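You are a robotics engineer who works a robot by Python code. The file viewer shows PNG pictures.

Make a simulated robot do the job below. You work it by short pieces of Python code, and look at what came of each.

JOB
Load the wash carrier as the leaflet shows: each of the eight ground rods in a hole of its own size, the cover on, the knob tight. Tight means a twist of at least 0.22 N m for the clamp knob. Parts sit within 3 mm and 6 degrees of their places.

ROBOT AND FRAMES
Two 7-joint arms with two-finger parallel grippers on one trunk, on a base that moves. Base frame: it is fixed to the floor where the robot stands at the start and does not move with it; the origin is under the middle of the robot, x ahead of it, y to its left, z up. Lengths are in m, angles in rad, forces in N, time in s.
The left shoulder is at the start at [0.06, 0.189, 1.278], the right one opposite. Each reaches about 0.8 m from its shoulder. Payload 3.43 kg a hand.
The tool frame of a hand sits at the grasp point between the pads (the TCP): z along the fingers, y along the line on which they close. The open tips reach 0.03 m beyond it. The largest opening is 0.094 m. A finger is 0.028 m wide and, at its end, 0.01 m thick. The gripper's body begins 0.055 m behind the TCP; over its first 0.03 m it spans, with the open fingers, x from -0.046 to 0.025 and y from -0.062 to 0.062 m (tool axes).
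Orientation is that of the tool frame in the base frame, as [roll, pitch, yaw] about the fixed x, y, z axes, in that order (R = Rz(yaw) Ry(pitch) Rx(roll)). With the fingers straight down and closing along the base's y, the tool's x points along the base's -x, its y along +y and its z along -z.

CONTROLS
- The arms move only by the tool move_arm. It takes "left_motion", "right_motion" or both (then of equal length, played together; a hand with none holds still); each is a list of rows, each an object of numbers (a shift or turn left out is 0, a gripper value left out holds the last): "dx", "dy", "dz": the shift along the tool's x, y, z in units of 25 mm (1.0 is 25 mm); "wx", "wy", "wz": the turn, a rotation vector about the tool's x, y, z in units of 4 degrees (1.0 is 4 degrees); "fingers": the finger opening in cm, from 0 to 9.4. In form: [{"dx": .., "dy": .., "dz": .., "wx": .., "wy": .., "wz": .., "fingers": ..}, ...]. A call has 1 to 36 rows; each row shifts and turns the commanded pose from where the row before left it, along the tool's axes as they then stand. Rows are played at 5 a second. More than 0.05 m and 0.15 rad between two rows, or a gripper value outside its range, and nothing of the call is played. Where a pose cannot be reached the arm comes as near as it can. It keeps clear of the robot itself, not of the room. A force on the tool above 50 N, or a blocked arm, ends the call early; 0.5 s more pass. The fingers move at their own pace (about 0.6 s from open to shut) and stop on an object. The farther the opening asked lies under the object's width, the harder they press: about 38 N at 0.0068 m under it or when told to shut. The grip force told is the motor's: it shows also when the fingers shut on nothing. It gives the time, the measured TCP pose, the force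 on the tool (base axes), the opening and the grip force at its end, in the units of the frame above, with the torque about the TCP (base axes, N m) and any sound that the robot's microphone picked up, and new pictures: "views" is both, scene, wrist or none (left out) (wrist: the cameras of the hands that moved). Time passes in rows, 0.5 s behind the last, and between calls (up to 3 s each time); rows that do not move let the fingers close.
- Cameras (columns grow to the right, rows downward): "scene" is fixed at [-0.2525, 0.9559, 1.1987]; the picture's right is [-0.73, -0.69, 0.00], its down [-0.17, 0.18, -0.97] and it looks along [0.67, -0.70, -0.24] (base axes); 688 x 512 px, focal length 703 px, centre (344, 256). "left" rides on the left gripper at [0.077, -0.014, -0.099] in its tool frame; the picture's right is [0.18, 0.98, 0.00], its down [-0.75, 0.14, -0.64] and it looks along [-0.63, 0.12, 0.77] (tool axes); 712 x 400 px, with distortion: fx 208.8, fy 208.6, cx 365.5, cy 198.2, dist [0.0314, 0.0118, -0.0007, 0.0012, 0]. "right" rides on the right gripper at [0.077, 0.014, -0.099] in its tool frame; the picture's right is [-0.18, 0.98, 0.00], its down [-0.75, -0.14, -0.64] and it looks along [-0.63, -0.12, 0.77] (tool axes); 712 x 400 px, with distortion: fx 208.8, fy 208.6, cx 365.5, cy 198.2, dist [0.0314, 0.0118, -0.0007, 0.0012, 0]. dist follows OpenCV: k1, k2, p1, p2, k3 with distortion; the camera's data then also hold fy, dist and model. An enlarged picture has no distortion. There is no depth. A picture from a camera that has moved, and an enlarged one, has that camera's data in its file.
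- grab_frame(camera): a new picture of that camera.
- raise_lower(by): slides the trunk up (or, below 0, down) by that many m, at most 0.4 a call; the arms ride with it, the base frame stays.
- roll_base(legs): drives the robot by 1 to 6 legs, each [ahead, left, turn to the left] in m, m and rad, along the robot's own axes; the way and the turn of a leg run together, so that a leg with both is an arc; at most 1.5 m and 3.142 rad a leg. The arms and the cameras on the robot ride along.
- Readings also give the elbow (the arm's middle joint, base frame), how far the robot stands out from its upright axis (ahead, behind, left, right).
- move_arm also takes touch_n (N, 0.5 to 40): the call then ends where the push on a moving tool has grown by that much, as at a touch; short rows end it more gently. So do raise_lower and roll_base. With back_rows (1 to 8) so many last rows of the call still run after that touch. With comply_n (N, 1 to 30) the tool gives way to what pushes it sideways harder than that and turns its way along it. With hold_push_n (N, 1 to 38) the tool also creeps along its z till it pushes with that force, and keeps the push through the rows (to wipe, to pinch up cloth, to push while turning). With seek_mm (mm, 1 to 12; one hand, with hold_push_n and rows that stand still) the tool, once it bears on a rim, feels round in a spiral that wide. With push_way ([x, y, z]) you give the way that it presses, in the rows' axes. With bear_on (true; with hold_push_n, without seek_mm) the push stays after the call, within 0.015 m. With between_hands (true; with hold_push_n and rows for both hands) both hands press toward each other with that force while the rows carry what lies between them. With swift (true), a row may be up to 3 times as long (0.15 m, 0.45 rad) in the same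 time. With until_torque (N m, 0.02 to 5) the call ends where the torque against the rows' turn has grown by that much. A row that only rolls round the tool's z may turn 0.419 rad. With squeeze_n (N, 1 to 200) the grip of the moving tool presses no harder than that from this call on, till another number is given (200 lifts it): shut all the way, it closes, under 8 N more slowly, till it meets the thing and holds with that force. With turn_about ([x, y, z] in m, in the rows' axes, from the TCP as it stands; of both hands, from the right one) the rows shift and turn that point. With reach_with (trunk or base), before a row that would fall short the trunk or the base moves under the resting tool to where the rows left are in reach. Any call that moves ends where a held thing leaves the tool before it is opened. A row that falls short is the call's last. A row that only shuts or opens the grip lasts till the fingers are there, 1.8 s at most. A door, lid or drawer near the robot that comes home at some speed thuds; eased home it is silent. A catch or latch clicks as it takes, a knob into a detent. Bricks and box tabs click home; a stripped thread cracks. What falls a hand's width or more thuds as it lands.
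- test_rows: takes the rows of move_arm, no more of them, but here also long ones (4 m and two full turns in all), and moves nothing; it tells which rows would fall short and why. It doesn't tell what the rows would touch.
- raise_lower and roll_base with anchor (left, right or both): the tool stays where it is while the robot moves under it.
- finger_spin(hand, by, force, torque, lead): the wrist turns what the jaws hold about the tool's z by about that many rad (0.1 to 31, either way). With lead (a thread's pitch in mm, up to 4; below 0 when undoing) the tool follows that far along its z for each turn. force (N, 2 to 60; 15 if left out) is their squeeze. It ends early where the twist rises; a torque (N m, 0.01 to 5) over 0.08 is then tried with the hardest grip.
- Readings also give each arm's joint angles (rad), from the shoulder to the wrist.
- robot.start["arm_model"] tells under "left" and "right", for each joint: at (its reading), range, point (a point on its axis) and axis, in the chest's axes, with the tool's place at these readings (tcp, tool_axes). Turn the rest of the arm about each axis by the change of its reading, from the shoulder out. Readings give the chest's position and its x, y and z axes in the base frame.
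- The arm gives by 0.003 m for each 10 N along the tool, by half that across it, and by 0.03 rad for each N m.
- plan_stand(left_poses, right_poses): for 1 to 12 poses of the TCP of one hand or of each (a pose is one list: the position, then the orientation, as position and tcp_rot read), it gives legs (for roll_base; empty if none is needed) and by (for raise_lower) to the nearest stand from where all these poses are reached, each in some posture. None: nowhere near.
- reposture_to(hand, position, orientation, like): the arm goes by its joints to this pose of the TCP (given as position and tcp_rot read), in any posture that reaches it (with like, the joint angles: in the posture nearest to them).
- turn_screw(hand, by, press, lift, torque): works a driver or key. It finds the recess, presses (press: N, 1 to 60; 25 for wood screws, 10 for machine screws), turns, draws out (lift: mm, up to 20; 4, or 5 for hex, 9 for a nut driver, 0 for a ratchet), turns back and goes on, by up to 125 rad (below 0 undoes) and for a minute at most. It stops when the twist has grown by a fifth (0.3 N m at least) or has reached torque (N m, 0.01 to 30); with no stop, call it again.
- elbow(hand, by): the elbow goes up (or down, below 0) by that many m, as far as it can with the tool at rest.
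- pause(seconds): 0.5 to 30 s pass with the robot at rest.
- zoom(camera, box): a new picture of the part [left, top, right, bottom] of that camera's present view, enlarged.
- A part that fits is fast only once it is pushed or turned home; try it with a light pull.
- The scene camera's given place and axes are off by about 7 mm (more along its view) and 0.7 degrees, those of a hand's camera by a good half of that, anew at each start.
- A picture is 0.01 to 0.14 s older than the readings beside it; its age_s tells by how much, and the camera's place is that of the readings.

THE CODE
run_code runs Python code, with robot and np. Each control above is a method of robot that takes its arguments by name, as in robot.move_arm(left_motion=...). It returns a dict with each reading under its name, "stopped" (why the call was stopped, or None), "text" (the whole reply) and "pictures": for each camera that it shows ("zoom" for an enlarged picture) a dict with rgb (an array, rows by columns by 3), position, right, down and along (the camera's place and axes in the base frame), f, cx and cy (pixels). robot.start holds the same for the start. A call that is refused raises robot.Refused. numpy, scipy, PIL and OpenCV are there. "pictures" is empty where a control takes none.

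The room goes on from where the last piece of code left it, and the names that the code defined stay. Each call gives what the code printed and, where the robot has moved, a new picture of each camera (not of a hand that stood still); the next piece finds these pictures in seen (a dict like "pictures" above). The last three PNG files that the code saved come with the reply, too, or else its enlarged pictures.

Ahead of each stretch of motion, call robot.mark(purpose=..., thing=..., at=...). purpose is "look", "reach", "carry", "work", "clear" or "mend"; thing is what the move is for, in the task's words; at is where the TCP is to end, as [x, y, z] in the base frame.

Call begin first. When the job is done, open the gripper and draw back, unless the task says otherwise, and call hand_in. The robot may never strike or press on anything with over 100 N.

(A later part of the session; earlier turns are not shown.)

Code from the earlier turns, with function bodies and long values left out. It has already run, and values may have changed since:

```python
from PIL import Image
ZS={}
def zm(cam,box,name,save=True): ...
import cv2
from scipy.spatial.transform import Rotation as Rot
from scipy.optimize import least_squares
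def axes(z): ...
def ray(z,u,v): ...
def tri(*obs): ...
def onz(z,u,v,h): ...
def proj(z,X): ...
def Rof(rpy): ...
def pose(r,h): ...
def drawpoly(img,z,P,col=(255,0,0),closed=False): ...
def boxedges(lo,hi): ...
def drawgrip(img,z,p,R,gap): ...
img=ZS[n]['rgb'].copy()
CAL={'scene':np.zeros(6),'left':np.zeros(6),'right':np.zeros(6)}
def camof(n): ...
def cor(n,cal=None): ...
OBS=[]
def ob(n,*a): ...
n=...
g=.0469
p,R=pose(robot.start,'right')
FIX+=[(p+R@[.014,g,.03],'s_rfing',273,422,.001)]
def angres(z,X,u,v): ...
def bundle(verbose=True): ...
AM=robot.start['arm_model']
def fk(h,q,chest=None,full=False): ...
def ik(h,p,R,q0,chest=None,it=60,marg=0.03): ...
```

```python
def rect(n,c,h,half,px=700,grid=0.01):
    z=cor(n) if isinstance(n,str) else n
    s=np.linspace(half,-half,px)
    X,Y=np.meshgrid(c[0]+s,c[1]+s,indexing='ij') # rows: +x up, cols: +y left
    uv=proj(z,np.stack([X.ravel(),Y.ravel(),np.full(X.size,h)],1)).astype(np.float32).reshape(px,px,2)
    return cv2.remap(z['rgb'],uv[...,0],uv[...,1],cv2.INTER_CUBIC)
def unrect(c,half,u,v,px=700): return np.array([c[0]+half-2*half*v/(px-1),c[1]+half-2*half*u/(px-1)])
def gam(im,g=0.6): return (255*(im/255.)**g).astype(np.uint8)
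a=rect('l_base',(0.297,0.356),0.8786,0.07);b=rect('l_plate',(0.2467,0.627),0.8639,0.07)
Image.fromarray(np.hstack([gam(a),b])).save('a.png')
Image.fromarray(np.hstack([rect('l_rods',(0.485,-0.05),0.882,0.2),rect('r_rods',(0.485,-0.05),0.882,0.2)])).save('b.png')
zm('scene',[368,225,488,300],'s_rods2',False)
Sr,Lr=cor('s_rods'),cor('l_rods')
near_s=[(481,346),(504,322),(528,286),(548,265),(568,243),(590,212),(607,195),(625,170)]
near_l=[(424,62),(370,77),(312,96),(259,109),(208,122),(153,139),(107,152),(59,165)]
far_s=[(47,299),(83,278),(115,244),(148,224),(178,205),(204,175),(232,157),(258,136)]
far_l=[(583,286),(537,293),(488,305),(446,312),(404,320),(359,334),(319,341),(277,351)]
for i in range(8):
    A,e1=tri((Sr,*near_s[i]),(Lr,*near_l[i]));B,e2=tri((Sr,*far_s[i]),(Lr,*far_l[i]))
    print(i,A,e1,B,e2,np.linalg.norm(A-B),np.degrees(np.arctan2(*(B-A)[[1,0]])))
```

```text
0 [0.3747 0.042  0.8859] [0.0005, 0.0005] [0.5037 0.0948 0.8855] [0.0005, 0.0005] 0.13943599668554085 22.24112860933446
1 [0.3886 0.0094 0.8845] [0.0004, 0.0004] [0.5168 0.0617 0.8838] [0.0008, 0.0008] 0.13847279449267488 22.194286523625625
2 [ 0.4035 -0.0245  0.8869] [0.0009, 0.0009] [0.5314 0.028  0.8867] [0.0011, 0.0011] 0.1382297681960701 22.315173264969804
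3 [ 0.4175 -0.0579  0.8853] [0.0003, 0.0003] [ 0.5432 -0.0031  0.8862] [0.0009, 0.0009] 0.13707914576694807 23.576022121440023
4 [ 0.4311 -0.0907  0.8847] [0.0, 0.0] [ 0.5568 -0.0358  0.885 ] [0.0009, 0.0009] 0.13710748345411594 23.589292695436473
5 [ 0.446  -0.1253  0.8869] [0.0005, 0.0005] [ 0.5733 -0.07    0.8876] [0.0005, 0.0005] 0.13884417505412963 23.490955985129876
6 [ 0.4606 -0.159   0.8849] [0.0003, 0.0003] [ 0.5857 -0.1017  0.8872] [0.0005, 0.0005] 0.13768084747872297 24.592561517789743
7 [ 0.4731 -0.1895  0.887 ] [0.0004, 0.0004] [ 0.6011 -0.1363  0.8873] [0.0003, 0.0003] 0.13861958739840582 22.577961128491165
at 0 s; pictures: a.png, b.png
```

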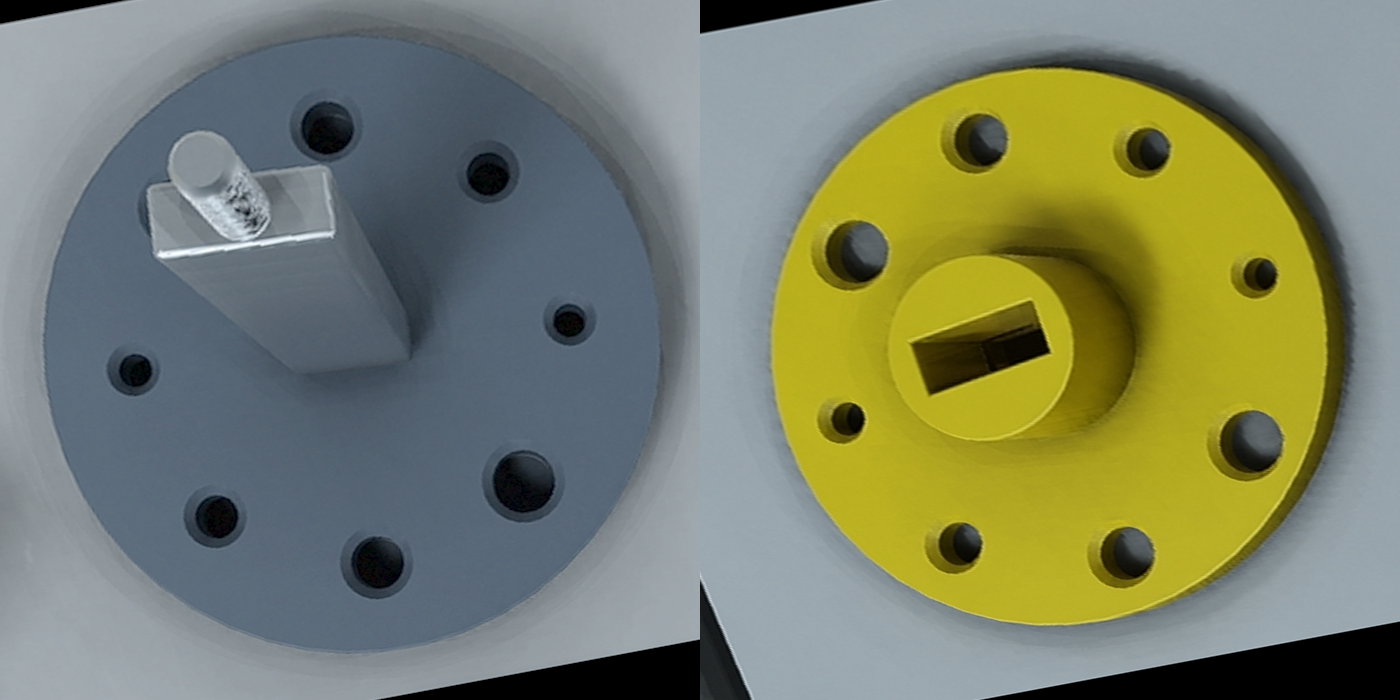

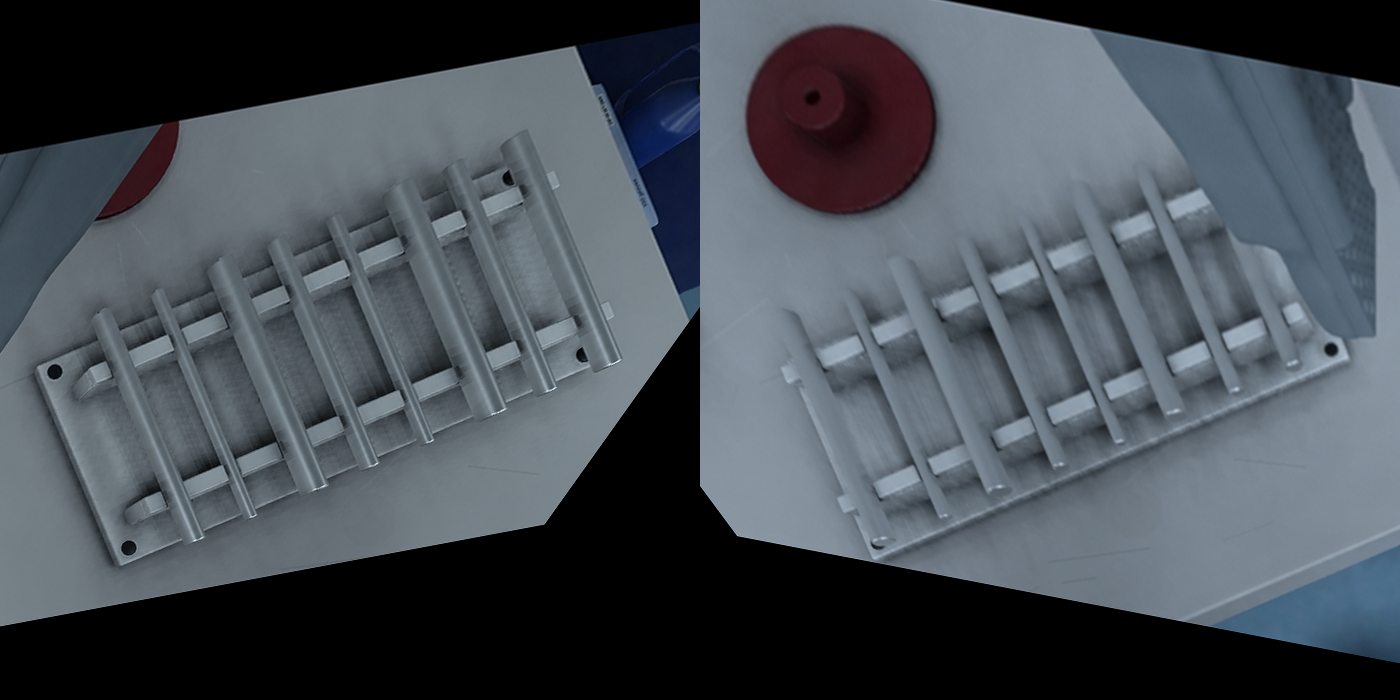

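```python
def Rt(az,beta,flip=False):
    # tool points toward azimuth az, leaning beta from straight down; camera below (flip: above)
    R=Rot.from_euler('z',az,degrees=True).as_matrix()@Rot.from_euler('y',-beta,degrees=True).as_matrix()@np.diag([-1.,1,-1])
    return R@np.diag([-1.,-1,1]) if flip else R
def hv(az): return np.array([np.cos(np.radians(az)),np.sin(np.radians(az)),0])
UP=np.array([0,0,1.])
C=np.array([0.2975,0.3556,0.])
def tp(pt,R,off): return np.array(pt,float)-R@np.array(off,float),R
def keyposes(azs):
    K={}
    K['spacer']=tp([.228,.463,.895],Rt(azs,50),[0,0,.016])
    K['sp_over']=tp(C+UP*1.085,Rt(azs,50),[0,0,.016])
    K['sp_seat']=tp(C+UP*.916,Rt(azs,50),[0,0,.016])
    K['plate']=tp([.2467,.627,.867],Rt(azs+13,45),[.014,0,.03])
    K['pl_over']=tp(C+UP*1.06,Rt(azs,45),[.014,0,.03])
    for i in (0,3,7):
        K['rod%d'%i]=tp(np.array([.3747,.042,.885])+hv(-67)*.036*i+hv(23)*.018,Rt(23,60,True),[0,0,.03])
    for n,s in (('near',-1),('far',1)):
        K['ins_'+n]=tp(C+s*.044*hv(azs)+UP*.989,Rt(azs,30),[0,0,.03])
        K['hi_'+n]=tp(C+s*.044*hv(azs)+UP*1.15,Rt(azs,30),[0,0,.03])
    K['cover']=tp([.633,.09,.866],Rt(0,35),[.014,0,.03])
    K['knob']=tp([.493,.211,.868],Rt(10,0),[0,0,.03])
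    K['knob_on']=tp(C+UP*1.05,Rt(10,0),[0,0,.03])
    return K
q00=np.array(robot.start['left_joint angles'])
for st in [(0,0,0),(-.06,-.09,0),(-.06,-.09,-.06),(-.04,-.12,-.06)]:
    print(st);ch=np.array([.0026,0,1.277])+st
    for n,(p,R) in keyposes(40).items():
        best=None
        for q7 in (-2,0,2):
            q0=q00.copy();q0[6]=q7;q0[0]=np.arctan2(p[1]-ch[1]-.189,p[0]-ch[0]-.06);q0[5]=-.3
            q,e=ik('left',p,R,q0,ch)
            if best is None or e<best[1]-1e-4: best=(q,e)
        q,e=best;P=fk('left',q,ch,True)[2]
        print('  %-8s'%n,np.round(q,2),'err %.4f'%e,'wrist r %.3f'%np.linalg.norm((P[5]-P[1])[:2]),np.round(P[5]-st,3))
```

```text
(0, 0, 0)
  spacer   [ 1.35  0.96  0.91  1.79 -0.5  -1.3  -0.31] err 0.0000 wrist r 0.169 [0.098 0.354 1.037]
  sp_over  [ 0.5   0.02  0.95  2.42  0.17 -1.11  0.05] err 0.0001 wrist r 0.121 [0.168 0.247 1.227]
  sp_seat  [ 0.5   0.81  1.13  1.83  0.15 -1.49  0.12] err 0.0000 wrist r 0.121 [0.168 0.247 1.058]
  plate    [ 1.29  1.05  0.57  1.53 -0.36 -0.79 -0.01] err 0.0000 wrist r 0.326 [0.153 0.502 1.043]
  pl_over  [ 0.52 -0.02  0.92  2.4   0.16 -0.94  0.03] err 0.0001 wrist r 0.134 [0.178 0.255 1.236]
  rod0     [-0.99  1.16  0.62  1.6   1.27 -1.1  -2.87] err 0.0000 wrist r 0.262 [ 0.204 -0.03   1.002]
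  rod3     [-1.05  1.18  0.64  1.16  1.54 -1.03  2.96] err 0.0002 wrist r 0.368 [ 0.246 -0.13   1.003]
  rod7     [-1.08  1.75  0.09  0.55  1.89 -1.14  2.29] err 0.0001 wrist r 0.512 [ 0.302 -0.262  1.002]
  ins_near [ 0.51  0.02  1.17  2.21  0.14 -0.77  0.07] err 0.0001 wrist r 0.129 [0.174 0.252 1.193]
  hi_near  [ 0.5  -0.28  0.46  2.54 -1.8   0.11  1.98] err 0.0281 wrist r 0.162 [0.203 0.266 1.35 ]
  ins_far  [ 0.59  0.18  0.99  1.99  0.11 -0.55  0.  ] err 0.0000 wrist r 0.216 [0.241 0.308 1.193]
  hi_far   [ 0.59 -0.16  0.47  2.33  1.2  -0.06 -1.11] err 0.0001 wrist r 0.216 [0.241 0.308 1.354]
  cover    [-0.22  1.21  0.41  1.05  0.77 -0.18 -0.58] err 0.0001 wrist r 0.459 [0.51  0.09  1.066]
  knob     [ 0.05  1.13  0.23  1.43 -0.    0.35  0.12] err 0.0001 wrist r 0.432 [0.493 0.211 1.103]
  knob_on  [ 0.61  0.53 -0.03  2.38 -0.    0.26 -0.44] err 0.0000 wrist r 0.289 [0.298 0.356 1.285]
(-0.06, -0.09, 0)
  spacer   [ 1.21  1.02  0.66  1.65 -0.45 -1.04 -0.11] err 0.0000 wrist r 0.273 [0.158 0.444 1.037]
  sp_over  [ 0.73  0.24  0.7   2.19 -0.03 -0.87 -0.  ] err 0.0000 wrist r 0.223 [0.228 0.337 1.227]
  sp_seat  [ 0.73  0.84  0.87  1.73 -0.02 -1.18 -0.01] err 0.0000 wrist r 0.223 [0.228 0.337 1.058]
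  plate    [ 1.21  1.27  0.32  1.22 -0.45 -0.47  0.2 ] err 0.0001 wrist r 0.431 [0.213 0.592 1.043]
  pl_over  [ 0.72  0.21  0.69  2.16 -0.03 -0.71  0.  ] err 0.0000 wrist r 0.236 [0.238 0.345 1.236]
  rod0     [-0.57  1.11  0.74  1.59  0.86 -1.23 -2.89] err 0.0000 wrist r 0.241 [0.264 0.06  1.002]
  rod3     [-0.75  0.98  1.04  0.96  1.24 -0.99  2.97] err 0.0002 wrist r 0.335 [ 0.306 -0.04   1.002]
  rod7     [-0.88  1.5   0.3   0.82  1.61 -0.98  2.53] err 0.0001 wrist r 0.470 [ 0.362 -0.172  1.002]
  ins_near [ 0.73  0.23  0.93  1.98 -0.03 -0.52 -0.  ] err 0.0000 wrist r 0.231 [0.234 0.342 1.193]
  hi_near  [ 0.72 -0.16  0.53  2.24  1.1   0.01 -1.13] err 0.0001 wrist r 0.231 [0.234 0.342 1.354]
  ins_far  [ 0.72  0.35  0.9   1.63 -0.03 -0.26  0.02] err 0.0001 wrist r 0.319 [0.301 0.398 1.193]
  hi_far   [ 0.72  0.18  0.32  2.03  0.1   0.08 -0.11] err 0.0002 wrist r 0.319 [0.301 0.398 1.354]
  cover    [-0.02  1.43  0.19  0.85 -0.16  0.06  0.17] err 0.0002 wrist r 0.509 [0.57  0.18  1.067]
  knob     [ 0.22  1.32  0.15  1.04 -0.    0.64 -0.05] err 0.0000 wrist r 0.504 [0.553 0.301 1.103]
  knob_on  [ 0.71  0.72 -0.08  1.98 -0.    0.52 -0.54] err 0.0001 wrist r 0.392 [0.357 0.446 1.285]
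(-0.06, -0.09, -0.06)
  spacer   [ 1.21  0.82  0.63  1.83 -0.46 -1.   -0.09] err 0.0000 wrist r 0.273 [0.158 0.444 1.097]
  sp_over  [ 0.73  0.05  0.58  2.29 -0.03 -0.65  0.01] err 0.0000 wrist r 0.223 [0.228 0.337 1.287]
  sp_seat  [ 0.73  0.62  0.84  1.92 -0.02 -1.12 -0.01] err 0.0000 wrist r 0.223 [0.228 0.337 1.118]
  plate    [ 1.21  1.09  0.32  1.38 -0.48 -0.45  0.23] err 0.0001 wrist r 0.431 [0.213 0.592 1.103]
  pl_over  [ 0.72  0.08  0.52  2.27 -0.04 -0.51  0.01] err 0.0000 wrist r 0.236 [0.238 0.345 1.296]
  rod0     [-0.57  0.9   0.73  1.79  0.87 -1.22 -2.9 ] err 0.0001 wrist r 0.240 [0.264 0.06  1.063]
  rod3     [-0.75  0.78  1.    1.21  1.24 -0.99  2.97] err 0.0002 wrist r 0.335 [ 0.306 -0.04   1.062]
  rod7     [-0.88  1.27  0.35  1.01  1.6  -0.98  2.55] err 0.0002 wrist r 0.470 [ 0.362 -0.172  1.063]
  ins_near [ 0.72 -0.11  1.02  1.98 -0.05 -0.27  0.02] err 0.0001 wrist r 0.231 [0.234 0.342 1.253]
  hi_near  [ 0.73  0.06 -0.15  2.53  0.08  0.18 -0.1 ] err 0.0002 wrist r 0.231 [0.234 0.342 1.413]
  ins_far  [ 0.72 -0.06  1.23  1.43  0.44  0.02 -0.45] err 0.0001 wrist r 0.319 [0.301 0.398 1.253]
  hi_far   [ 0.72  0.1   0.22  2.01  0.03  0.29 -0.04] err 0.0002 wrist r 0.319 [0.301 0.398 1.414]
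  cover    [-0.02  1.24  0.21  1.02 -0.13  0.07  0.14] err 0.0002 wrist r 0.509 [0.57  0.18  1.127]
  knob     [ 0.22  1.15  0.16  1.16 -0.    0.68 -0.05] err 0.0001 wrist r 0.504 [0.553 0.301 1.163]
  knob_on  [ 0.71  0.57 -0.06  1.95 -0.    0.69 -0.54] err 0.0000 wrist r 0.392 [0.358 0.446 1.345]
(-0.04, -0.12, -0.06)
  spacer   [ 1.31  0.87  0.55  1.81 -0.57 -0.94 -0.06] err 0.0000 wrist r 0.296 [0.138 0.474 1.097]
  sp_over  [ 0.88  0.11  0.51  2.3  -0.23 -0.66  0.06] err 0.0000 wrist r 0.231 [0.208 0.367 1.287]
  sp_seat  [ 0.88  0.65  0.79  1.93 -0.16 -1.1  -0.05] err 0.0000 wrist r 0.231 [0.208 0.367 1.118]
  plate    [ 1.28  1.18  0.2   1.33 -0.66 -0.4   0.37] err 0.0001 wrist r 0.453 [0.193 0.622 1.103]
  pl_over  [ 0.87  0.09  0.52  2.25 -0.25 -0.51  0.1 ] err 0.0001 wrist r 0.243 [0.218 0.375 1.296]
  rod0     [-0.5   1.02  0.58  1.98  0.77 -1.35 -2.79] err 0.0000 wrist r 0.208 [0.244 0.09  1.062]
  rod3     [-0.72  0.57  1.34  1.07  1.22 -0.99  2.97] err 0.0001 wrist r 0.300 [ 0.286 -0.01   1.062]
  rod7     [-0.87  1.15  0.47  1.15  1.51 -0.98  2.7 ] err 0.0001 wrist r 0.435 [ 0.342 -0.142  1.062]
  ins_near [ 0.88 -0.    0.89  2.03 -0.29 -0.31  0.12] err 0.0001 wrist r 0.238 [0.214 0.372 1.253]
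  hi_near  [ 0.88  0.1  -0.19  2.52  0.44  0.21 -0.58] err 0.0001 wrist r 0.238 [0.214 0.372 1.413]
  ins_far  [ 0.83 -0.16  1.42  1.24  0.5   0.13 -0.61] err 0.0001 wrist r 0.325 [0.281 0.428 1.253]
  hi_far   [ 0.83  0.36 -0.24  2.24  0.24  0.28 -0.34] err 0.0001 wrist r 0.325 [0.281 0.428 1.413]
  cover    [ 0.04  1.07  0.48  0.94  0.59  0.04 -0.62] err 0.0002 wrist r 0.489 [0.55  0.21  1.127]
  knob     [ 0.29  1.12  0.15  1.24 -0.    0.63 -0.12] err 0.0001 wrist r 0.493 [0.533 0.331 1.163]
  knob_on  [ 0.8   0.61 -0.1   1.94 -0.    0.7  -0.63] err 0.0002 wrist r 0.398 [0.337 0.476 1.345]
at 0 s; pictures: none, as the robot has not moved
```

```python
def rowsof(p0,R0,poses,fingers=None):
    out=[];p,R=p0,R0
    for i,(p1,R1) in enumerate(poses):
        d=R.T@(p1-p)/.025;w=Rot.from_matrix(R.T@R1).as_rotvec()/np.radians(4)
        r=dict(dx=d[0],dy=d[1],dz=d[2],wx=w[0],wy=w[1],wz=w[2]);r={k:round(float(v),5) for k,v in r.items()}
        if fingers is not None and fingers[i] is not None: r['fingers']=round(float(fingers[i]),3)
        out.append(r);p,R=p1,R1
    return out
CUR=robot.start
def test(poses,h='left',shift=(0,0,0)):
    p0,R0=pose(CUR,h)
    r=robot.test_rows(**{h+'_motion':rowsof(p0,R0,[(p-np.array(shift),R) for p,R in poses])})
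    return r
def rodgrip(i,th=60,up=0,gam_=0):
    R=Rot.from_rotvec(hv(23)*np.radians(gam_)).as_matrix()@Rt(23,th,True)
    return tp(np.array([.3747,.042,.885+up])+hv(-67)*.036*i+hv(23)*.018,R,[0,0,.03])
r=test([tp([.36,.25,1.15],Rt(100,30),[0,0,.03]),rodgrip(0,up=.1),rodgrip(0)]);print(r)
for i in range(1,8):
    r=test([tp([.36,.25,1.15],Rt(100,30),[0,0,.03]),rodgrip(i,up=.1),rodgrip(i)]);print(i,r['text'])
```

```text
{'stopped': None, 'text': 'left hand would fall short: row 2, 3 (row 2: joint 2, 7 at its end (1 is at the shoulder); short by 0.182 m and 1.536 rad; another posture of the arm reaches the last pose; with reach_with the robot looks for a place from which the rows are in reach)', 'left hand would fall short': 'row 2, 3 (row 2: joint 2, 7 at its end (1 is at the shoulder); short by 0.182 m and 1.536 rad; another posture of the arm reaches the last pose; with reach_with the robot looks for a place from which the rows are in reach)', 'pictures': {}}
1 left hand would fall short: row 2, 3 (row 2: joint 2, 7 at its end (1 is at the shoulder); short by 0.2 m and 1.536 rad; another posture of the arm reaches the last pose; with reach_with the robot looks for a place from which the rows are in reach)
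2 left hand would fall short: row 2, 3 (row 2: joint 2, 7 at its end (1 is at the shoulder); short by 0.22 m and 1.536 rad; another posture of the arm reaches the last pose; with reach_with the robot looks for a place from which the rows are in reach)
3 left hand would fall short: row 2, 3 (row 2: joint 2, 7 at its end (1 is at the shoulder); short by 0.24 m and 1.536 rad; another posture of the arm reaches the last pose; with reach_with the robot looks for a place from which the rows are in reach)
4 left hand would fall short: row 2, 3 (row 2: joint 2, 7 at its end (1 is at the shoulder); short by 0.261 m and 1.536 rad; another posture of the arm reaches the last pose; with reach_with the robot looks for a place from which the rows are in reach)
5 left hand would fall short: row 2, 3 (row 2: joint 2, 7 at its end (1 is at the shoulder); short by 0.283 m and 1.536 rad; another posture of the arm reaches the last pose; with reach_with the robot looks for a place from which the rows are in reach)
6 left hand would fall short: row 2, 3 (row 2: joint 2, 7 at its end (1 is at the shoulder); short by 0.307 m and 1.553 rad; the last pose is in reach with the trunk moved by -0.05 m; with reach_with the robot looks for a place from which the rows are in reach)
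7 left hand would fall short: row 2, 3 (row 2: joint 2, 7 at its end (1 is at the shoulder); short by 0.329 m and 1.553 rad; the last pose is in reach with the trunk moved by -0.1 m; with reach_with the robot looks for a place from which the rows are in reach)
at 0 s; pictures: scene
```

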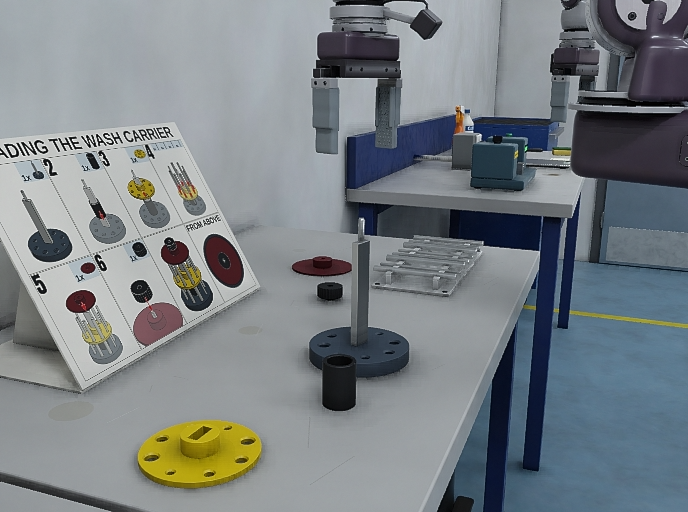

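```python
def short(r):
    t=r['text']; return 'ok' if 'would fall short' not in t else t[t.find('row'):][:130]
def insp(phi,az,beta,z): return tp(C+.044*hv(phi)+UP*z,Rt(az,beta),[0,0,.03])
for st in [(0,0,0),(-.06,-.04,-.03),(-.08,-.08,-.03)]:
    print(st)
    for th in (45,50,55):
        res=[]
        for i in (0,1,3,5,7):
            r=test([insp(-84,90,90-th,1.12),rodgrip(i,th,up=.08),rodgrip(i,th)],shift=st);res.append(short(r))
        print('  ',th,res)
```

```text
(0, 0, 0)
   45 ['row 2, 3 (row 2: joint 2, 7 at its end (1 is at the shoulder); short by 0.227 m and 1.763 rad; another posture of the arm reaches ', 'row 2, 3 (row 2: joint 2, 7 at its end (1 is at the shoulder); short by 0.25 m and 1.763 rad; another posture of the arm reaches t', 'row 2, 3 (row 2: joint 2, 7 at its end (1 is at the shoulder); short by 0.296 m and 1.745 rad; another posture of the arm reaches ', 'row 2, 3 (row 2: joint 2, 7 at its end (1 is at the shoulder); short by 0.343 m and 1.728 rad; another posture of the arm reaches ', 'row 2, 3 (row 2: joint 2, 6, 7 at its end (1 is at the shoulder); short by 0.388 m and 1.71 rad; another posture of the arm reache']
   50 ['row 2, 3 (row 2: joint 2, 7 at its end (1 is at the shoulder); short by 0.229 m and 1.763 rad; another posture of the arm reaches ', 'row 2, 3 (row 2: joint 2, 7 at its end (1 is at the shoulder); short by 0.252 m and 1.763 rad; another posture of the arm reaches ', 'row 2, 3 (row 2: joint 2, 7 at its end (1 is at the shoulder); short by 0.299 m and 1.745 rad; another posture of the arm reaches ', 'row 2, 3 (row 2: joint 2, 7 at its end (1 is at the shoulder); short by 0.346 m and 1.728 rad; another posture of the arm reaches ', 'row 2, 3 (row 2: joint 2, 7 at its end (1 is at the shoulder); short by 0.39 m and 1.71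 rad; another posture of the arm reaches th']
   55 ['row 2, 3 (row 2: joint 2, 7 at its end (1 is at the shoulder); short by 0.231 m and 1.745 rad; another posture of the arm reaches ', 'row 2, 3 (row 2: joint 2, 7 at its end (1 is at the shoulder); short by 0.254 m and 1.745 rad; another posture of the arm reaches ', 'row 2, 3 (row 2: joint 2, 7 at its end (1 is at the shoulder); short by 0.3 m and 1.745 rad; another posture of the arm reaches th', 'row 2, 3 (row 2: joint 2, 7 at its end (1 is at the shoulder); short by 0.348 m and 1.728 rad; another posture of the arm reaches ', 'row 2, 3 (row 2: joint 2, 7 at its end (1 is at the shoulder); short by 0.393 m and 1.71 rad; the last pose is in reach with the t']
(-0.06, -0.04, -0.03)
   45 ['row 2, 3 (row 2: joint 2, 7 at its end (1 is at the shoulder); short by 0.188 m and 1.449 rad; another posture of the arm reaches ', 'row 2, 3 (row 2: joint 2, 7 at its end (1 is at the shoulder); short by 0.207 m and 1.449 rad; another posture of the arm reaches ', 'row 2, 3 (row 2: joint 2, 7 at its end (1 is at the shoulder); short by 0.247 m and 1.449 rad; another posture of the arm reaches ', 'row 2, 3 (row 2: joint 2, 6, 7 at its end (1 is at the shoulder); short by 0.286 m and 1.431 rad; another posture of the arm reach', 'row 2, 3 (row 2: joint 6, 7 at its end (1 is at the shoulder); short by 0.335 m and 1.466 rad; another posture of the arm reaches ']
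   50 ['row 2, 3 (row 2: joint 2, 7 at its end (1 is at the shoulder); short by 0.19 m and 1.449 rad; another posture of the arm reaches t', 'row 2, 3 (row 2: joint 2, 7 at its end (1 is at the shoulder); short by 0.21 m and 1.449 rad; another posture of the arm reaches t', 'row 2, 3 (row 2: joint 2, 7 at its end (1 is at the shoulder); short by 0.251 m and 1.466 rad; another posture of the arm reaches ', 'row 2, 3 (row 2: joint 2, 7 at its end (1 is at the shoulder); short by 0.292 m and 1.449 rad; another posture of the arm reaches ', 'row 2, 3 (row 2: joint 2, 7 at its end (1 is at the shoulder); short by 0.333 m and 1.449 rad; another posture of the arm reaches ']
   55 ['row 2, 3 (row 2: joint 2, 7 at its end (1 is at the shoulder); short by 0.193 m and 1.449 rad; another posture of the arm reaches ', 'row 2, 3 (row 2: joint 2, 7 at its end (1 is at the shoulder); short by 0.213 m and 1.449 rad; another posture of the arm reaches ', 'row 2, 3 (row 2: joint 2, 7 at its end (1 is at the shoulder); short by 0.254 m and 1.466 rad; another posture of the arm reaches ', 'row 2, 3 (row 2: joint 2, 7 at its end (1 is at the shoulder); short by 0.295 m and 1.466 rad; another posture of the arm reaches ', 'row 2, 3 (row 2: joint 2, 7 at its end (1 is at the shoulder); short by 0.338 m and 1.466 rad; another posture of the arm reaches ']
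(-0.08, -0.08, -0.03)
   45 ['row 2, 3 (row 2: joint 2, 7 at its end (1 is at the shoulder); short by 0.17 m and 1.309 rad; another posture of the arm reaches t', 'row 2, 3 (row 2: joint 2, 7 at its end (1 is at the shoulder); short by 0.188 m and 1.309 rad; another posture of the arm reaches ', 'row 2, 3 (row 2: joint 2, 7 at its end (1 is at the shoulder); short by 0.226 m and 1.326 rad; another posture of the arm reaches ', 'row 2, 3 (row 2: joint 2, 3, 7 at its end (1 is at the shoulder); short by 0.263 m and 1.309 rad; another posture of the arm reach', 'row 2, 3 (row 2: joint 3, 6, 7 at its end (1 is at the shoulder); short by 0.307 m and 1.344 rad; another posture of the arm reach']
   50 ['row 2, 3 (row 2: joint 2, 7 at its end (1 is at the shoulder); short by 0.173 m and 1.309 rad; another posture of the arm reaches ', 'row 2, 3 (row 2: joint 2, 7 at its end (1 is at the shoulder); short by 0.192 m and 1.326 rad; another posture of the arm reaches ', 'row 2, 3 (row 2: joint 2, 7 at its end (1 is at the shoulder); short by 0.229 m and 1.326 rad; another posture of the arm reaches ', 'row 2, 3 (row 2: joint 2, 7 at its end (1 is at the shoulder); short by 0.268 m and 1.344 rad; another posture of the arm reaches ', 'row 2, 3 (row 2: joint 2, 3, 7 at its end (1 is at the shoulder); short by 0.305 m and 1.326 rad; another posture of the arm reach']
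   55 ['row 2, 3 (row 2: joint 2, 7 at its end (1 is at the shoulder); short by 0.176 m and 1.326 rad; another posture of the arm reaches ', 'row 2, 3 (row 2: joint 2, 7 at its end (1 is at the shoulder); short by 0.194 m and 1.326 rad; another posture of the arm reaches ', 'row 2, 3 (row 2: joint 2, 7 at its end (1 is at the shoulder); short by 0.233 m and 1.344 rad; another posture of the arm reaches ', 'row 2, 3 (row 2: joint 2, 7 at its end (1 is at the shoulder); short by 0.273 m and 1.344 rad; another posture of the arm reaches ', 'row 2, 3 (row 2: joint 2, 7 at its end (1 is at the shoulder); short by 0.312 m and 1.344 rad; another posture of the arm reaches ']
at 0 s; pictures: scene
```

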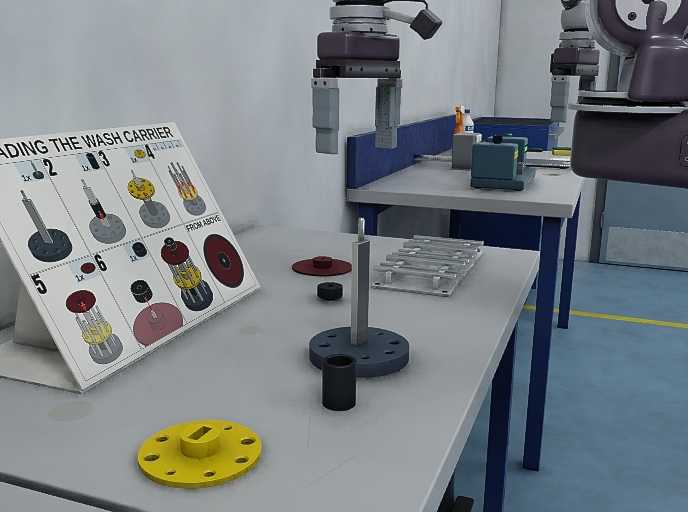

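```python
def short(r):
    t=r['text']; return 'ok' if 'would fall short' not in t else t[t.find('row'):].split('; another')[0].split('; with')[0].replace(' (1 is at the shoulder)','').replace(' at its end','')[:90]
for st in [(0,0,0),(0,0,-.1),(-.08,0,-.1),(-.08,-.05,-.1),(-.12,-.05,-.15)]:
    print(st)
    for th,g_ in ((55,0),(55,10),(55,-10)):
        res=[]
        for i in (0,1,3,7):
            w0=tp(C+UP*1.0+st*np.array([1,1,0]),Rt(32,60),[0,0,.03])
            r=test([w0,insp(-84,90,90-th,1.0),insp(-84,90,90-th,1.12),rodgrip(i,th,.08,g_),rodgrip(i,th,0,g_)],shift=st);res.append(short(r))
        print('  ',th,g_,res)
```

```text
(0, 0, 0)
   55 0 ['row 1, 2, 3, 4, 5 (row 1: joint 2; short by 0.09 m and 0.768 rad', 'row 1, 2, 3, 4, 5 (row 1: joint 2; short by 0.09 m and 0.768 rad', 'row 1, 2, 3, 4, 5 (row 1: joint 2; short by 0.09 m and 0.768 rad', 'row 1, 2, 3, 4, 5 (row 1: joint 2; short by 0.09 m and 0.768 rad; the last pose is in reac']
   55 10 ['row 1, 2, 3, 4, 5 (row 1: joint 2; short by 0.09 m and 0.768 rad', 'row 1, 2, 3, 4, 5 (row 1: joint 2; short by 0.09 m and 0.768 rad', 'row 1, 2, 3, 4, 5 (row 1: joint 2; short by 0.09 m and 0.768 rad', 'row 1, 2, 3, 4, 5 (row 1: joint 2; short by 0.09 m and 0.768 rad; the last pose is in reac']
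   55 -10 ['row 1, 2, 3, 4, 5 (row 1: joint 2; short by 0.09 m and 0.768 rad', 'row 1, 2, 3, 4, 5 (row 1: joint 2; short by 0.09 m and 0.768 rad', 'row 1, 2, 3, 4, 5 (row 1: joint 2; short by 0.09 m and 0.768 rad', 'row 1, 2, 3, 4, 5 (row 1: joint 2; short by 0.09 m and 0.768 rad']
(0, 0, -0.1)
   55 0 ['row 1, 2, 3, 4, 5 (row 1: joint 2; short by 0.036 m and 0.716 rad', 'row 1, 2, 3, 4, 5 (row 1: joint 2; short by 0.036 m and 0.716 rad', 'row 1, 2, 3, 4, 5 (row 1: joint 2; short by 0.036 m and 0.716 rad', 'row 1, 2, 3, 4, 5 (row 1: joint 2; short by 0.036 m and 0.716 rad']
   55 10 ['row 1, 2, 3, 4, 5 (row 1: joint 2; short by 0.036 m and 0.716 rad', 'row 1, 2, 3, 4, 5 (row 1: joint 2; short by 0.036 m and 0.716 rad', 'row 1, 2, 3, 4, 5 (row 1: joint 2; short by 0.036 m and 0.716 rad', 'row 1, 2, 3, 4, 5 (row 1: joint 2; short by 0.036 m and 0.716 rad; the last pose is in rea']
   55 -10 ['row 1, 2, 3, 4, 5 (row 1: joint 2; short by 0.036 m and 0.716 rad', 'row 1, 2, 3, 4, 5 (row 1: joint 2; short by 0.036 m and 0.716 rad', 'row 1, 2, 3, 4, 5 (row 1: joint 2; short by 0.036 m and 0.716 rad', 'row 1, 2, 3, 4, 5 (row 1: joint 2; short by 0.036 m and 0.716 rad']
(-0.08, 0, -0.1)
   55 0 ['row 1, 2, 3, 4, 5 (row 1: joint 2; short by 0.036 m and 0.716 rad', 'row 1, 2, 3, 4, 5 (row 1: joint 2; short by 0.036 m and 0.716 rad', 'row 1, 2, 3, 4, 5 (row 1: joint 2; short by 0.036 m and 0.716 rad', 'row 1, 2, 3, 4, 5 (row 1: joint 2; short by 0.036 m and 0.716 rad; the last pose is in rea']
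   55 10 ['row 1, 2, 3, 4, 5 (row 1: joint 2; short by 0.036 m and 0.716 rad', 'row 1, 2, 3, 4, 5 (row 1: joint 2; short by 0.036 m and 0.716 rad', 'row 1, 2, 3, 4, 5 (row 1: joint 2; short by 0.036 m and 0.716 rad', 'row 1, 2, 3, 4, 5 (row 1: joint 2; short by 0.036 m and 0.716 rad; no clear posture reache']
   55 -10 ['row 1, 2, 3, 4, 5 (row 1: joint 2; short by 0.036 m and 0.716 rad', 'row 1, 2, 3, 4, 5 (row 1: joint 2; short by 0.036 m and 0.716 rad', 'row 1, 2, 3, 4, 5 (row 1: joint 2; short by 0.036 m and 0.716 rad', 'row 1, 2, 3, 4, 5 (row 1: joint 2; short by 0.036 m and 0.716 rad']
(-0.08, -0.05, -0.1)
   55 0 ['row 1, 2, 3, 4, 5 (row 1: joint 2; short by 0.036 m and 0.716 rad', 'row 1, 2, 3, 4, 5 (row 1: joint 2; short by 0.036 m and 0.716 rad', 'row 1, 2, 3, 4, 5 (row 1: joint 2; short by 0.036 m and 0.716 rad', 'row 1, 2, 3, 4, 5 (row 1: joint 2; short by 0.036 m and 0.716 rad']
   55 10 ['row 1, 2, 3, 4, 5 (row 1: joint 2; short by 0.036 m and 0.716 rad', 'row 1, 2, 3, 4, 5 (row 1: joint 2; short by 0.036 m and 0.716 rad', 'row 1, 2, 3, 4, 5 (row 1: joint 2; short by 0.036 m and 0.716 rad', 'row 1, 2, 3, 4, 5 (row 1: joint 2; short by 0.036 m and 0.716 rad']
   55 -10 ['row 1, 2, 3, 4, 5 (row 1: joint 2; short by 0.036 m and 0.716 rad', 'row 1, 2, 3, 4, 5 (row 1: joint 2; short by 0.036 m and 0.716 rad', 'row 1, 2, 3, 4, 5 (row 1: joint 2; short by 0.036 m and 0.716 rad', 'row 1, 2, 3, 4, 5 (row 1: joint 2; short by 0.036 m and 0.716 rad']
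(-0.12, -0.05, -0.15)
   55 0 ['row 1, 2, 3, 4, 5 (row 1: joint 2, 7; short by 0.021 m and 0.454 rad', 'row 1, 2, 3, 4, 5 (row 1: joint 2, 7; short by 0.021 m and 0.454 rad', 'row 1, 2, 3, 4, 5 (row 1: joint 2, 7; short by 0.021 m and 0.454 rad', 'row 1, 2, 3, 4, 5 (row 1: joint 2, 7; short by 0.021 m and 0.454 rad']
   55 10 ['row 1, 2, 3, 4, 5 (row 1: joint 2, 7; short by 0.021 m and 0.454 rad', 'row 1, 2, 3, 4, 5 (row 1: joint 2, 7; short by 0.021 m and 0.454 rad', 'row 1, 2, 3, 4, 5 (row 1: joint 2, 7; short by 0.021 m and 0.454 rad', 'row 1, 2, 3, 4, 5 (row 1: joint 2, 7; short by 0.021 m and 0.454 rad']
   55 -10 ['row 1, 2, 3, 4, 5 (row 1: joint 2, 7; short by 0.021 m and 0.454 rad', 'row 1, 2, 3, 4, 5 (row 1: joint 2, 7; short by 0.021 m and 0.454 rad', 'row 1, 2, 3, 4, 5 (row 1: joint 2, 7; short by 0.021 m and 0.454 rad', 'row 1, 2, 3, 4, 5 (row 1: joint 2, 7; short by 0.021 m and 0.454 rad']
at 0 s; pictures: scene
```

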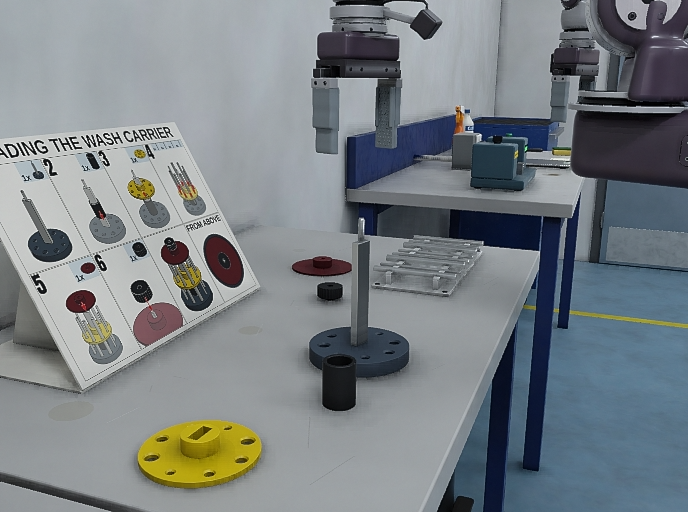

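```python
def pre(st):
    s=np.array(st);S=np.array([.061,.189,0])
    return [tp(S+.3*hv(28.4)+UP*1.11+s,Rt(28.4,0),[0,0,.03]),tp(S+.50*hv(28.4)+UP*1.05+s,Rt(28.4,60),[0,0,.03])]
for st in [(0,0,0),(0,0,-.1),(-.08,0,-.1),(-.08,-.05,-.1),(-.12,-.05,-.15)]:
    print(st)
    for th,g_ in ((55,0),(55,10),(55,-10)):
        res=[]
        for i in (0,1,3,7):
            r=test(pre(st)+[insp(-84,90,90-th,1.0),insp(-84,90,90-th,1.12),rodgrip(i,th,.08,g_),rodgrip(i,th,0,g_)],shift=st);res.append(short(r))
        print('  ',th,g_,res)
```

```text
(0, 0, 0)
   55 0 ['ok', 'ok', 'ok', "row 6 (row 6: the arm would meet the robot's body; short by 0.01 m and 0.0 rad; the last p"]
   55 10 ['ok', 'ok', 'ok', "row 6 (row 6: the arm would meet the robot's body; short by 0.05 m and 0.0 rad; the last p"]
   55 -10 ['row 5, 6 (row 5: joint 3, 7; short by 0.029 m and 0.227 rad', 'row 5, 6 (row 5: joint 3, 7; short by 0.004 m and 0.035 rad', 'ok', 'ok']
(0, 0, -0.1)
   55 0 ['ok', 'ok', 'ok', 'ok']
   55 10 ['ok', 'ok', 'ok', 'row 5, 6 (row 5: the arm would meet the other arm; short by 0.018 m and 0.07 rad; the last']
   55 -10 ['row 6 (row 6: joint 3, 7; short by 0.042 m and 0.0 rad', 'ok', 'ok', 'ok']
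(-0.08, 0, -0.1)
   55 0 ['ok', 'ok', 'ok', 'row 5, 6 (row 5: the arm would meet the other arm; short by 0.022 m and 0.105 rad; the las']
   55 10 ['ok', 'ok', 'ok', 'row 5, 6 (row 5: the arm would meet the other arm; short by 0.042 m and 0.175 rad; no clea']
   55 -10 ['ok', 'ok', 'ok', 'ok']
(-0.08, -0.05, -0.1)
   55 0 ['ok', 'ok', 'ok', 'ok']
   55 10 ['ok', 'ok', 'ok', 'ok']
   55 -10 ['row 6 (row 6: joint 3, 7; short by 0.022 m and 0.017 rad', 'ok', 'ok', 'ok']
(-0.12, -0.05, -0.15)
   55 0 ['ok', 'ok', 'ok', 'ok']
   55 10 ['ok', 'ok', 'ok', 'ok']
   55 -10 ['ok', 'ok', 'ok', 'ok']
at 0 s; pictures: scene
```

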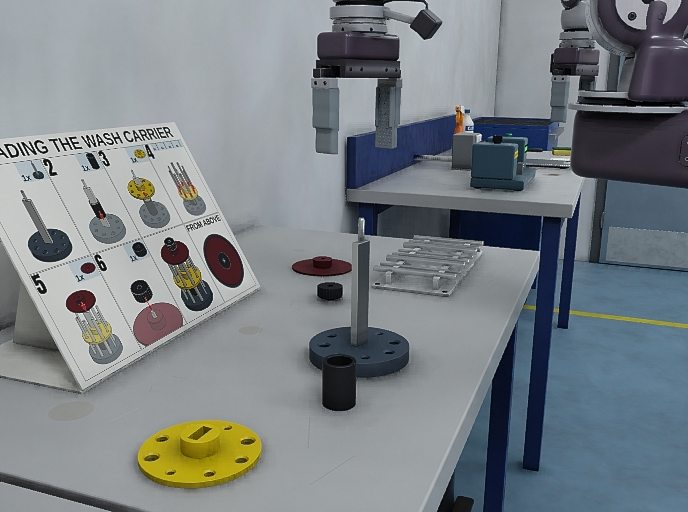

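```python
HOLE={'h':(-83.6,.006),'a':(-128.6,.012),'b':(-173.6,.010),'c':(141.4,.008),'d':(96.4,.006),'e':(51.4,.012),'f':(6.4,.010),'g':(-38.6,.008)}
def gboxes(g):
    B=[]
    for s in (1,-1):
        for z0,z1,t in ((.003,.03,.010),(-.055,.003,.017)):
            y=sorted([s*g/2,s*(g/2+t)]);B.append(((-.014,y[0],z0),(.014,y[1],z1)))
    B.append(((-.046,-.064,-.17),(.025,.064,-.055)));B.append(((.062,-.034,-.13),(.105,.004,-.085)))
    return np.array(B)
def clear(p,R,g,pts,rad):
    Q=(pts-p)@R;B=gboxes(g)
    d=np.linalg.norm(np.maximum(0,np.maximum(B[:,None,0]-Q,Q-B[:,None,1])),axis=2)-rad
    return d.min()
def obst(filled,ztop=1.0066,zp=1.008,zs=1.036):
    P=[];r=[]
    for k in filled:
        ph,d=HOLE[k]
        for z in np.arange(ztop,.93,-.003):
            for a in range(0,360,30): P.append(C+.044*hv(ph)+UP*z+d/2*hv(a));r.append(0)
    for z in np.arange(zp,.9,-.003):
        for a in np.linspace(-.012,.012,9):
            for b in (-.005,.005): P.append(C+a*hv(96.4)+b*hv(6.4)+UP*z);r.append(0)
    for z in np.arange(zs,zp,-.003):
        for a in range(0,360,30): P.append(C+UP*z+.004*hv(a));r.append(0)
    return np.array(P),np.array(r)
azs=list(range(40,141,10));print('   ',azs)
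for beta in (30,35):
  for order in ('decfbgah',):
    print(beta,order)
    for j,k in enumerate(order):
        P,r=obst(order[:j])
        print(k,[round(1000*clear(*insp(HOLE[k][0],az,beta,1.0066-.019),HOLE[k][1]+.006,P,r),1) for az in azs])
for st in [(-.08,-.05,-.05),(-.08,-.05,-.1),(-.1,-.05,-.07)]:
    print(st)
    for az in (50,60,75,90,120):
        print('  ',az,[short(test(pre(st)+[insp(ph,az,32,.985),insp(ph,az,32,1.15),rodgrip(i,58,.08),rodgrip(i,58)],shift=st)) for ph,i in ((96,0),(-84,7),(-174,2))])
```

```text
[40, 50, 60, 70, 80, 90, 100, 110, 120, 130, 140]
30 decfbgah
d [np.float64(0.9), np.float64(0.0), np.float64(0.0), np.float64(0.0), np.float64(0.0), np.float64(0.0), np.float64(0.0), np.float64(0.0), np.float64(0.0), np.float64(0.0), np.float64(0.0)]
e [np.float64(0.0), np.float64(3.8), np.float64(0.0), np.float64(0.0), np.float64(0.0), np.float64(0.0), np.float64(1.4), np.float64(4.9), np.float64(8.1), np.float64(10.7), np.float64(12.9)]
c [np.float64(13.4), np.float64(14.6), np.float64(12.6), np.float64(10.3), np.float64(7.5), np.float64(4.3), np.float64(0.5), np.float64(0.0), np.float64(0.0), np.float64(0.0), np.float64(2.0)]
f [np.float64(0.0), np.float64(1.4), np.float64(2.4), np.float64(4.6), np.float64(8.4), np.float64(11.4), np.float64(13.8), np.float64(15.5), np.float64(16.9), np.float64(15.2), np.float64(13.4)]
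b [np.float64(12.0), np.float64(14.7), np.float64(16.6), np.float64(17.5), np.float64(17.8), np.float64(15.9), np.float64(13.3), np.float64(10.1), np.float64(5.9), np.float64(2.7), np.float64(1.5)]
g [np.float64(7.4), np.float64(10.2), np.float64(12.5), np.float64(14.5), np.float64(13.4), np.float64(11.8), np.float64(11.7), np.float64(10.4), np.float64(8.4), np.float64(8.0), np.float64(8.9)]
a [np.float64(9.1), np.float64(7.5), np.float64(6.2), np.float64(7.1), np.float64(9.2), np.float64(11.0), np.float64(9.9), np.float64(10.9), np.float64(12.6), np.float64(11.9), np.float64(9.5)]
h [np.float64(0.4), np.float64(3.4), np.float64(6.7), np.float64(9.6), np.float64(9.6), np.float64(10.2), np.float64(8.5), np.float64(7.9), np.float64(8.2), np.float64(9.1), np.float64(6.1)]
35 decfbgah
d [np.float64(0.9), np.float64(0.0), np.float64(0.0), np.float64(0.0), np.float64(0.0), np.float64(0.0), np.float64(0.0), np.float64(0.0), np.float64(0.0), np.float64(0.0), np.float64(0.0)]
e [np.float64(0.0), np.float64(3.6), np.float64(0.0), np.float64(0.0), np.float64(0.0), np.float64(0.0), np.float64(1.3), np.float64(4.8), np.float64(8.2), np.float64(11.3), np.float64(13.1)]
c [np.float64(13.4), np.float64(14.8), np.float64(13.3), np.float64(10.6), np.float64(7.6), np.float64(4.2), np.float64(0.3), np.float64(0.0), np.float64(0.0), np.float64(0.0), np.float64(1.3)]
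f [np.float64(0.0), np.float64(0.0), np.float64(1.1), np.float64(4.6), np.float64(9.0), np.float64(12.1), np.float64(14.5), np.float64(16.2), np.float64(17.6), np.float64(15.9), np.float64(14.1)]
b [np.float64(12.7), np.float64(15.4), np.float64(17.3), np.float64(17.8), np.float64(18.5), np.float64(16.2), np.float64(13.3), np.float64(10.1), np.float64(5.9), np.float64(0.9), np.float64(0.0)]
g [np.float64(7.5), np.float64(10.5), np.float64(13.2), np.float64(14.9), np.float64(13.4), np.float64(12.0), np.float64(12.1), np.float64(11.1), np.float64(9.0), np.float64(8.5), np.float64(9.0)]
a [np.float64(9.1), np.float64(7.7), np.float64(6.6), np.float64(7.6), np.float64(10.0), np.float64(11.5), np.float64(10.2), np.float64(10.9), np.float64(12.6), np.float64(12.8), np.float64(10.0)]
h [np.float64(0.1), np.float64(3.2), np.float64(6.8), np.float64(9.9), np.float64(10.1), np.float64(10.4), np.float64(8.7), np.float64(8.3), np.float64(8.8), np.float64(9.4), np.float64(6.1)]
(-0.08, -0.05, -0.05)
   50 ['row 5, 6 (row 5: joint 2, 5; short by 0.253 m and 1.728 rad', 'ok', 'ok']
   60 ['ok', 'ok', 'ok']
   75 ['ok', 'ok', 'ok']
   90 ['ok', 'ok', 'ok']
   120 ['ok', 'ok', 'ok']
(-0.08, -0.05, -0.1)
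   50 ['row 5 (row 5: joint 5; short by 0.348 m and 2.426 rad', 'ok', 'ok']
   60 ['ok', 'ok', 'ok']
   75 ['ok', 'ok', 'ok']
   90 ['ok', 'ok', 'ok']
   120 ['ok', 'ok', 'ok']
(-0.1, -0.05, -0.07)
   50 ['row 5 (row 5: joint 2; short by 0.242 m and 1.658 rad', 'ok', 'ok']
   60 ['ok', 'ok', 'ok']
   75 ['ok', 'ok', 'ok']
   90 ['ok', 'ok', 'ok']
   120 ['ok', 'ok', 'ok']
at 0 s; pictures: scene
```

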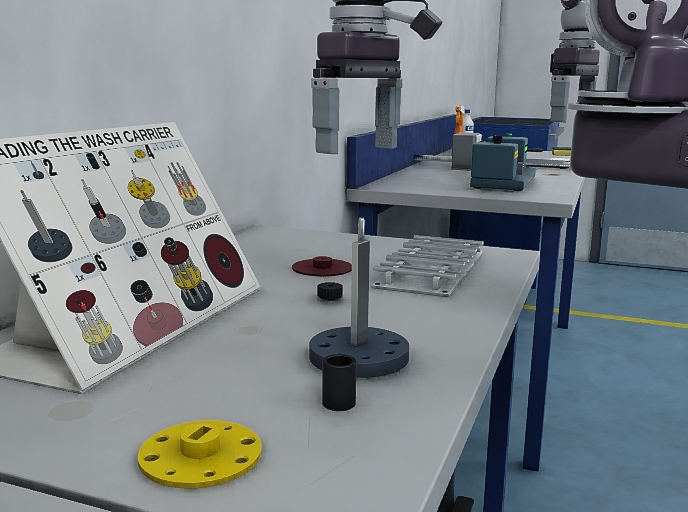

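```python
from scipy.spatial.transform import Slerp
def traj(start,wps,v=.2,w=.68,blend=.6):
    # wps: (p,R) or (p,R,v); returns poses at 5 rows a second, corners rounded, eased ends
    P=[start[0]];Q=[start[1]];T=[0.]
    for x in wps:
        vv=x[2] if len(x)>2 else v
        T.append(T[-1]+max(np.linalg.norm(x[0]-P[-1])/vv,Rot.from_matrix(Q[-1].T@x[1]).magnitude()/w,1e-3));P.append(x[0]);Q.append(x[1])
    n=int(np.ceil((T[-1]+blend)/.2-1e-6));T=np.array(T)*(n*.2-blend)/T[-1] if n*.2>blend else np.array(T)
    sl=Slerp(T,Rot.from_matrix(np.array(Q)));P=np.array(P);out=[]
    for k in range(1,n+1):
        t=np.clip(k*.2-np.linspace(0,blend,13),0,T[-1])
        out.append((np.array([np.interp(t,T,P[:,j]).mean() for j in range(3)]),sl(t).mean().as_matrix()))
    out[-1]=(P[-1],Q[-1]);return out
def cyl(c,r,z0,z1,na=24,dz=.004):
    return np.array([[c[0]+r*np.cos(a),c[1]+r*np.sin(a),z] for z in np.arange(z1,z0-1e-6,-dz) for a in np.linspace(0,2*np.pi,na,endpoint=False)])
def disc(c,r,z): return np.vstack([cyl(c,q,z,z,max(6,int(q*900))) for q in np.arange(r,0,-.007)])
sc=dict(ZS['s_base']);ZS['s_full']=robot.start['pictures']['scene'];ZS['l_full']=robot.start['pictures']['left']
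LF=[onz(cor('s_full'),82,392,.86),onz(cor('s_full'),261,289,.86)];print('leaflet foot',LF)
def mindist(poses,g,pts):
    gs=g if np.ndim(g) else [g]*len(poses)
    return np.round([1000*clear(p,R,gg,pts,0) for (p,R),gg in zip(poses,gs)]).astype(int)
st=(-.08,-.05,0)
SP=np.array([.228,.463,0]);PL=np.array([.2467,.627,0])
p0,R0=pose(CUR,'left');p0=p0+st
o=[0,0,.016]
seq=[tp([.235,.40,1.07],Rt(45,15),o),tp(SP+UP*.96-.03*hv(50),Rt(50,50),o),tp(SP+UP*.896,Rt(50,50),o),
     tp(SP+UP*1.06,Rt(55,50),o),tp(C+UP*1.085,Rt(60,50),o),tp(C+UP*.917,Rt(60,50),o),tp(C+UP*.96-.05*hv(60),Rt(60,50),o),
     tp(PL+UP*.95-.05*hv(73),Rt(73,45),o),tp(PL+UP*.885,Rt(73,45),o),tp(PL+UP*1.05,Rt(70,45),o),tp(C+UP*1.08,Rt(60,45),o),tp(C+UP*.955,Rt(60,45),o)]
print(test(seq,shift=st)['text'])
for az in (60,90,130,145):
    print(az,[short(test(seq+[insp(ph,az,32,1.1),insp(ph,az,32,.985),insp(ph,az,32,1.15),rodgrip(i,58,.08),rodgrip(i,58)],shift=st)) for ph,i in ((96,0),(-84,7),(-174,2),(50,6))])
```

```text
leaflet foot [array([0.4447, 0.6437, 0.86  ]), array([0.6084, 0.2552, 0.86  ])]
every row is in reach
60 ['ok', 'ok', 'ok', 'ok']
90 ['ok', 'ok', 'ok', 'ok']
130 ['ok', 'ok', 'ok', 'ok']
145 ['ok', 'ok', 'ok', 'ok']
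at 0 s; pictures: scene
```

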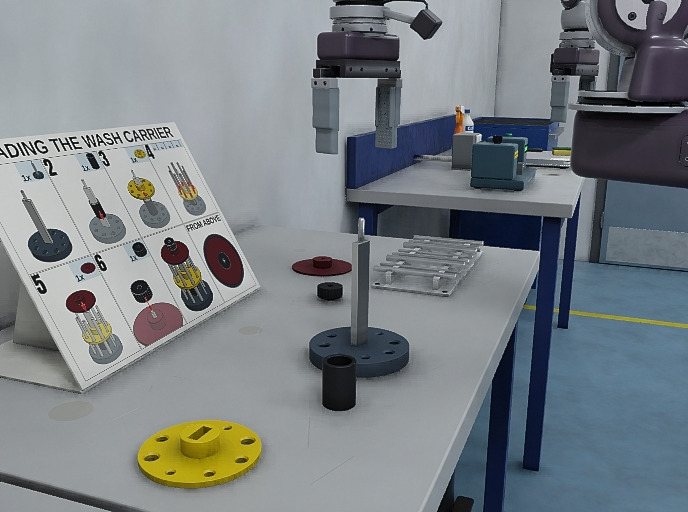

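```python
def zat(cam,X,half,name,save=False,base=None):
    # enlarged picture round a 3D point
    z=base or robot.grab_frame(camera=cam)['pictures'][cam]
    ZS[cam[0]+'_tmp']=z;u,v=proj(cor(cam[0]+'_tmp'),X)[0]
    H,W=z['rgb'].shape[:2];hh=half*H/W
    u=np.clip(u,half,W-half);v=np.clip(v,hh,H-hh)
    return zm(cam,[int(round(u-half)),int(round(v-hh)),int(round(u+half)),int(round(v+hh))],name,save)
zm('left',[330,5,450,72],'l0_b1',False);zm('left',[330,52,450,119],'l0_b2',False)
zm('left',[520,0,640,67],'l0_p1',False);zm('left',[520,42,640,109],'l0_p2',False)
zm('left',[130,65,250,132],'l0_r1',False);zm('left',[130,110,250,177],'l0_r2',False)
robot.mark(purpose='reach',thing='spacer sleeve',at=[0.247,0.283,1.142])
CUR=robot.roll_base(legs=[[-.08,-.05,0]]);print(CUR['text'])
```

```text
time_s: 1.7
left_position: [0.2445, 0.2825, 1.1441]
left_tcp_rot: [3.141, -0.002, -3.139]
left_contact_force: [-0.6, -0.2, -0.4]
left_wrist_torque: [-0.02, -0.02, 0.02]
left_finger_gap: 0.0938
left_grip_force: 0.1
left_joint angles: [0.497, 0.124, 0.377, 2.07, -0.002, 0.572, -0.496]
left_elbow: [0.0937, 0.2, 1.5569]
right_position: [0.3057, -0.3864, 1.1511]
right_tcp_rot: [3.141, -0.003, -3.14]
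right_contact_force: [-0.5, 0.0, 0.1]
right_wrist_torque: [-0.01, 0.0, 0.04]
right_finger_gap: 0.0939
right_grip_force: 0.1
right_joint angles: [0.431, 0.325, 0.216, 1.93, 0.0, 0.672, -0.431]
right_elbow: [0.1304, -0.3058, 1.5491]
trunk travel left (down, up): [-0.85, 0.14]
robot x, y, heading: [-0.0775, -0.0504, 0.002]
stands out: [0.439, 0.257, 0.394, 0.401]
chest position: [-0.08, -0.0515, 1.2768]
chest axes: [[1.0, 0.0013, -0.0004], [-0.0013, 1.0, 0.0005], [0.0004, -0.0005, 1.0]]
at 2 s; pictures: scene, right, left, 266_zoom.png, 267_zoom.png, 268_zoom.png
```

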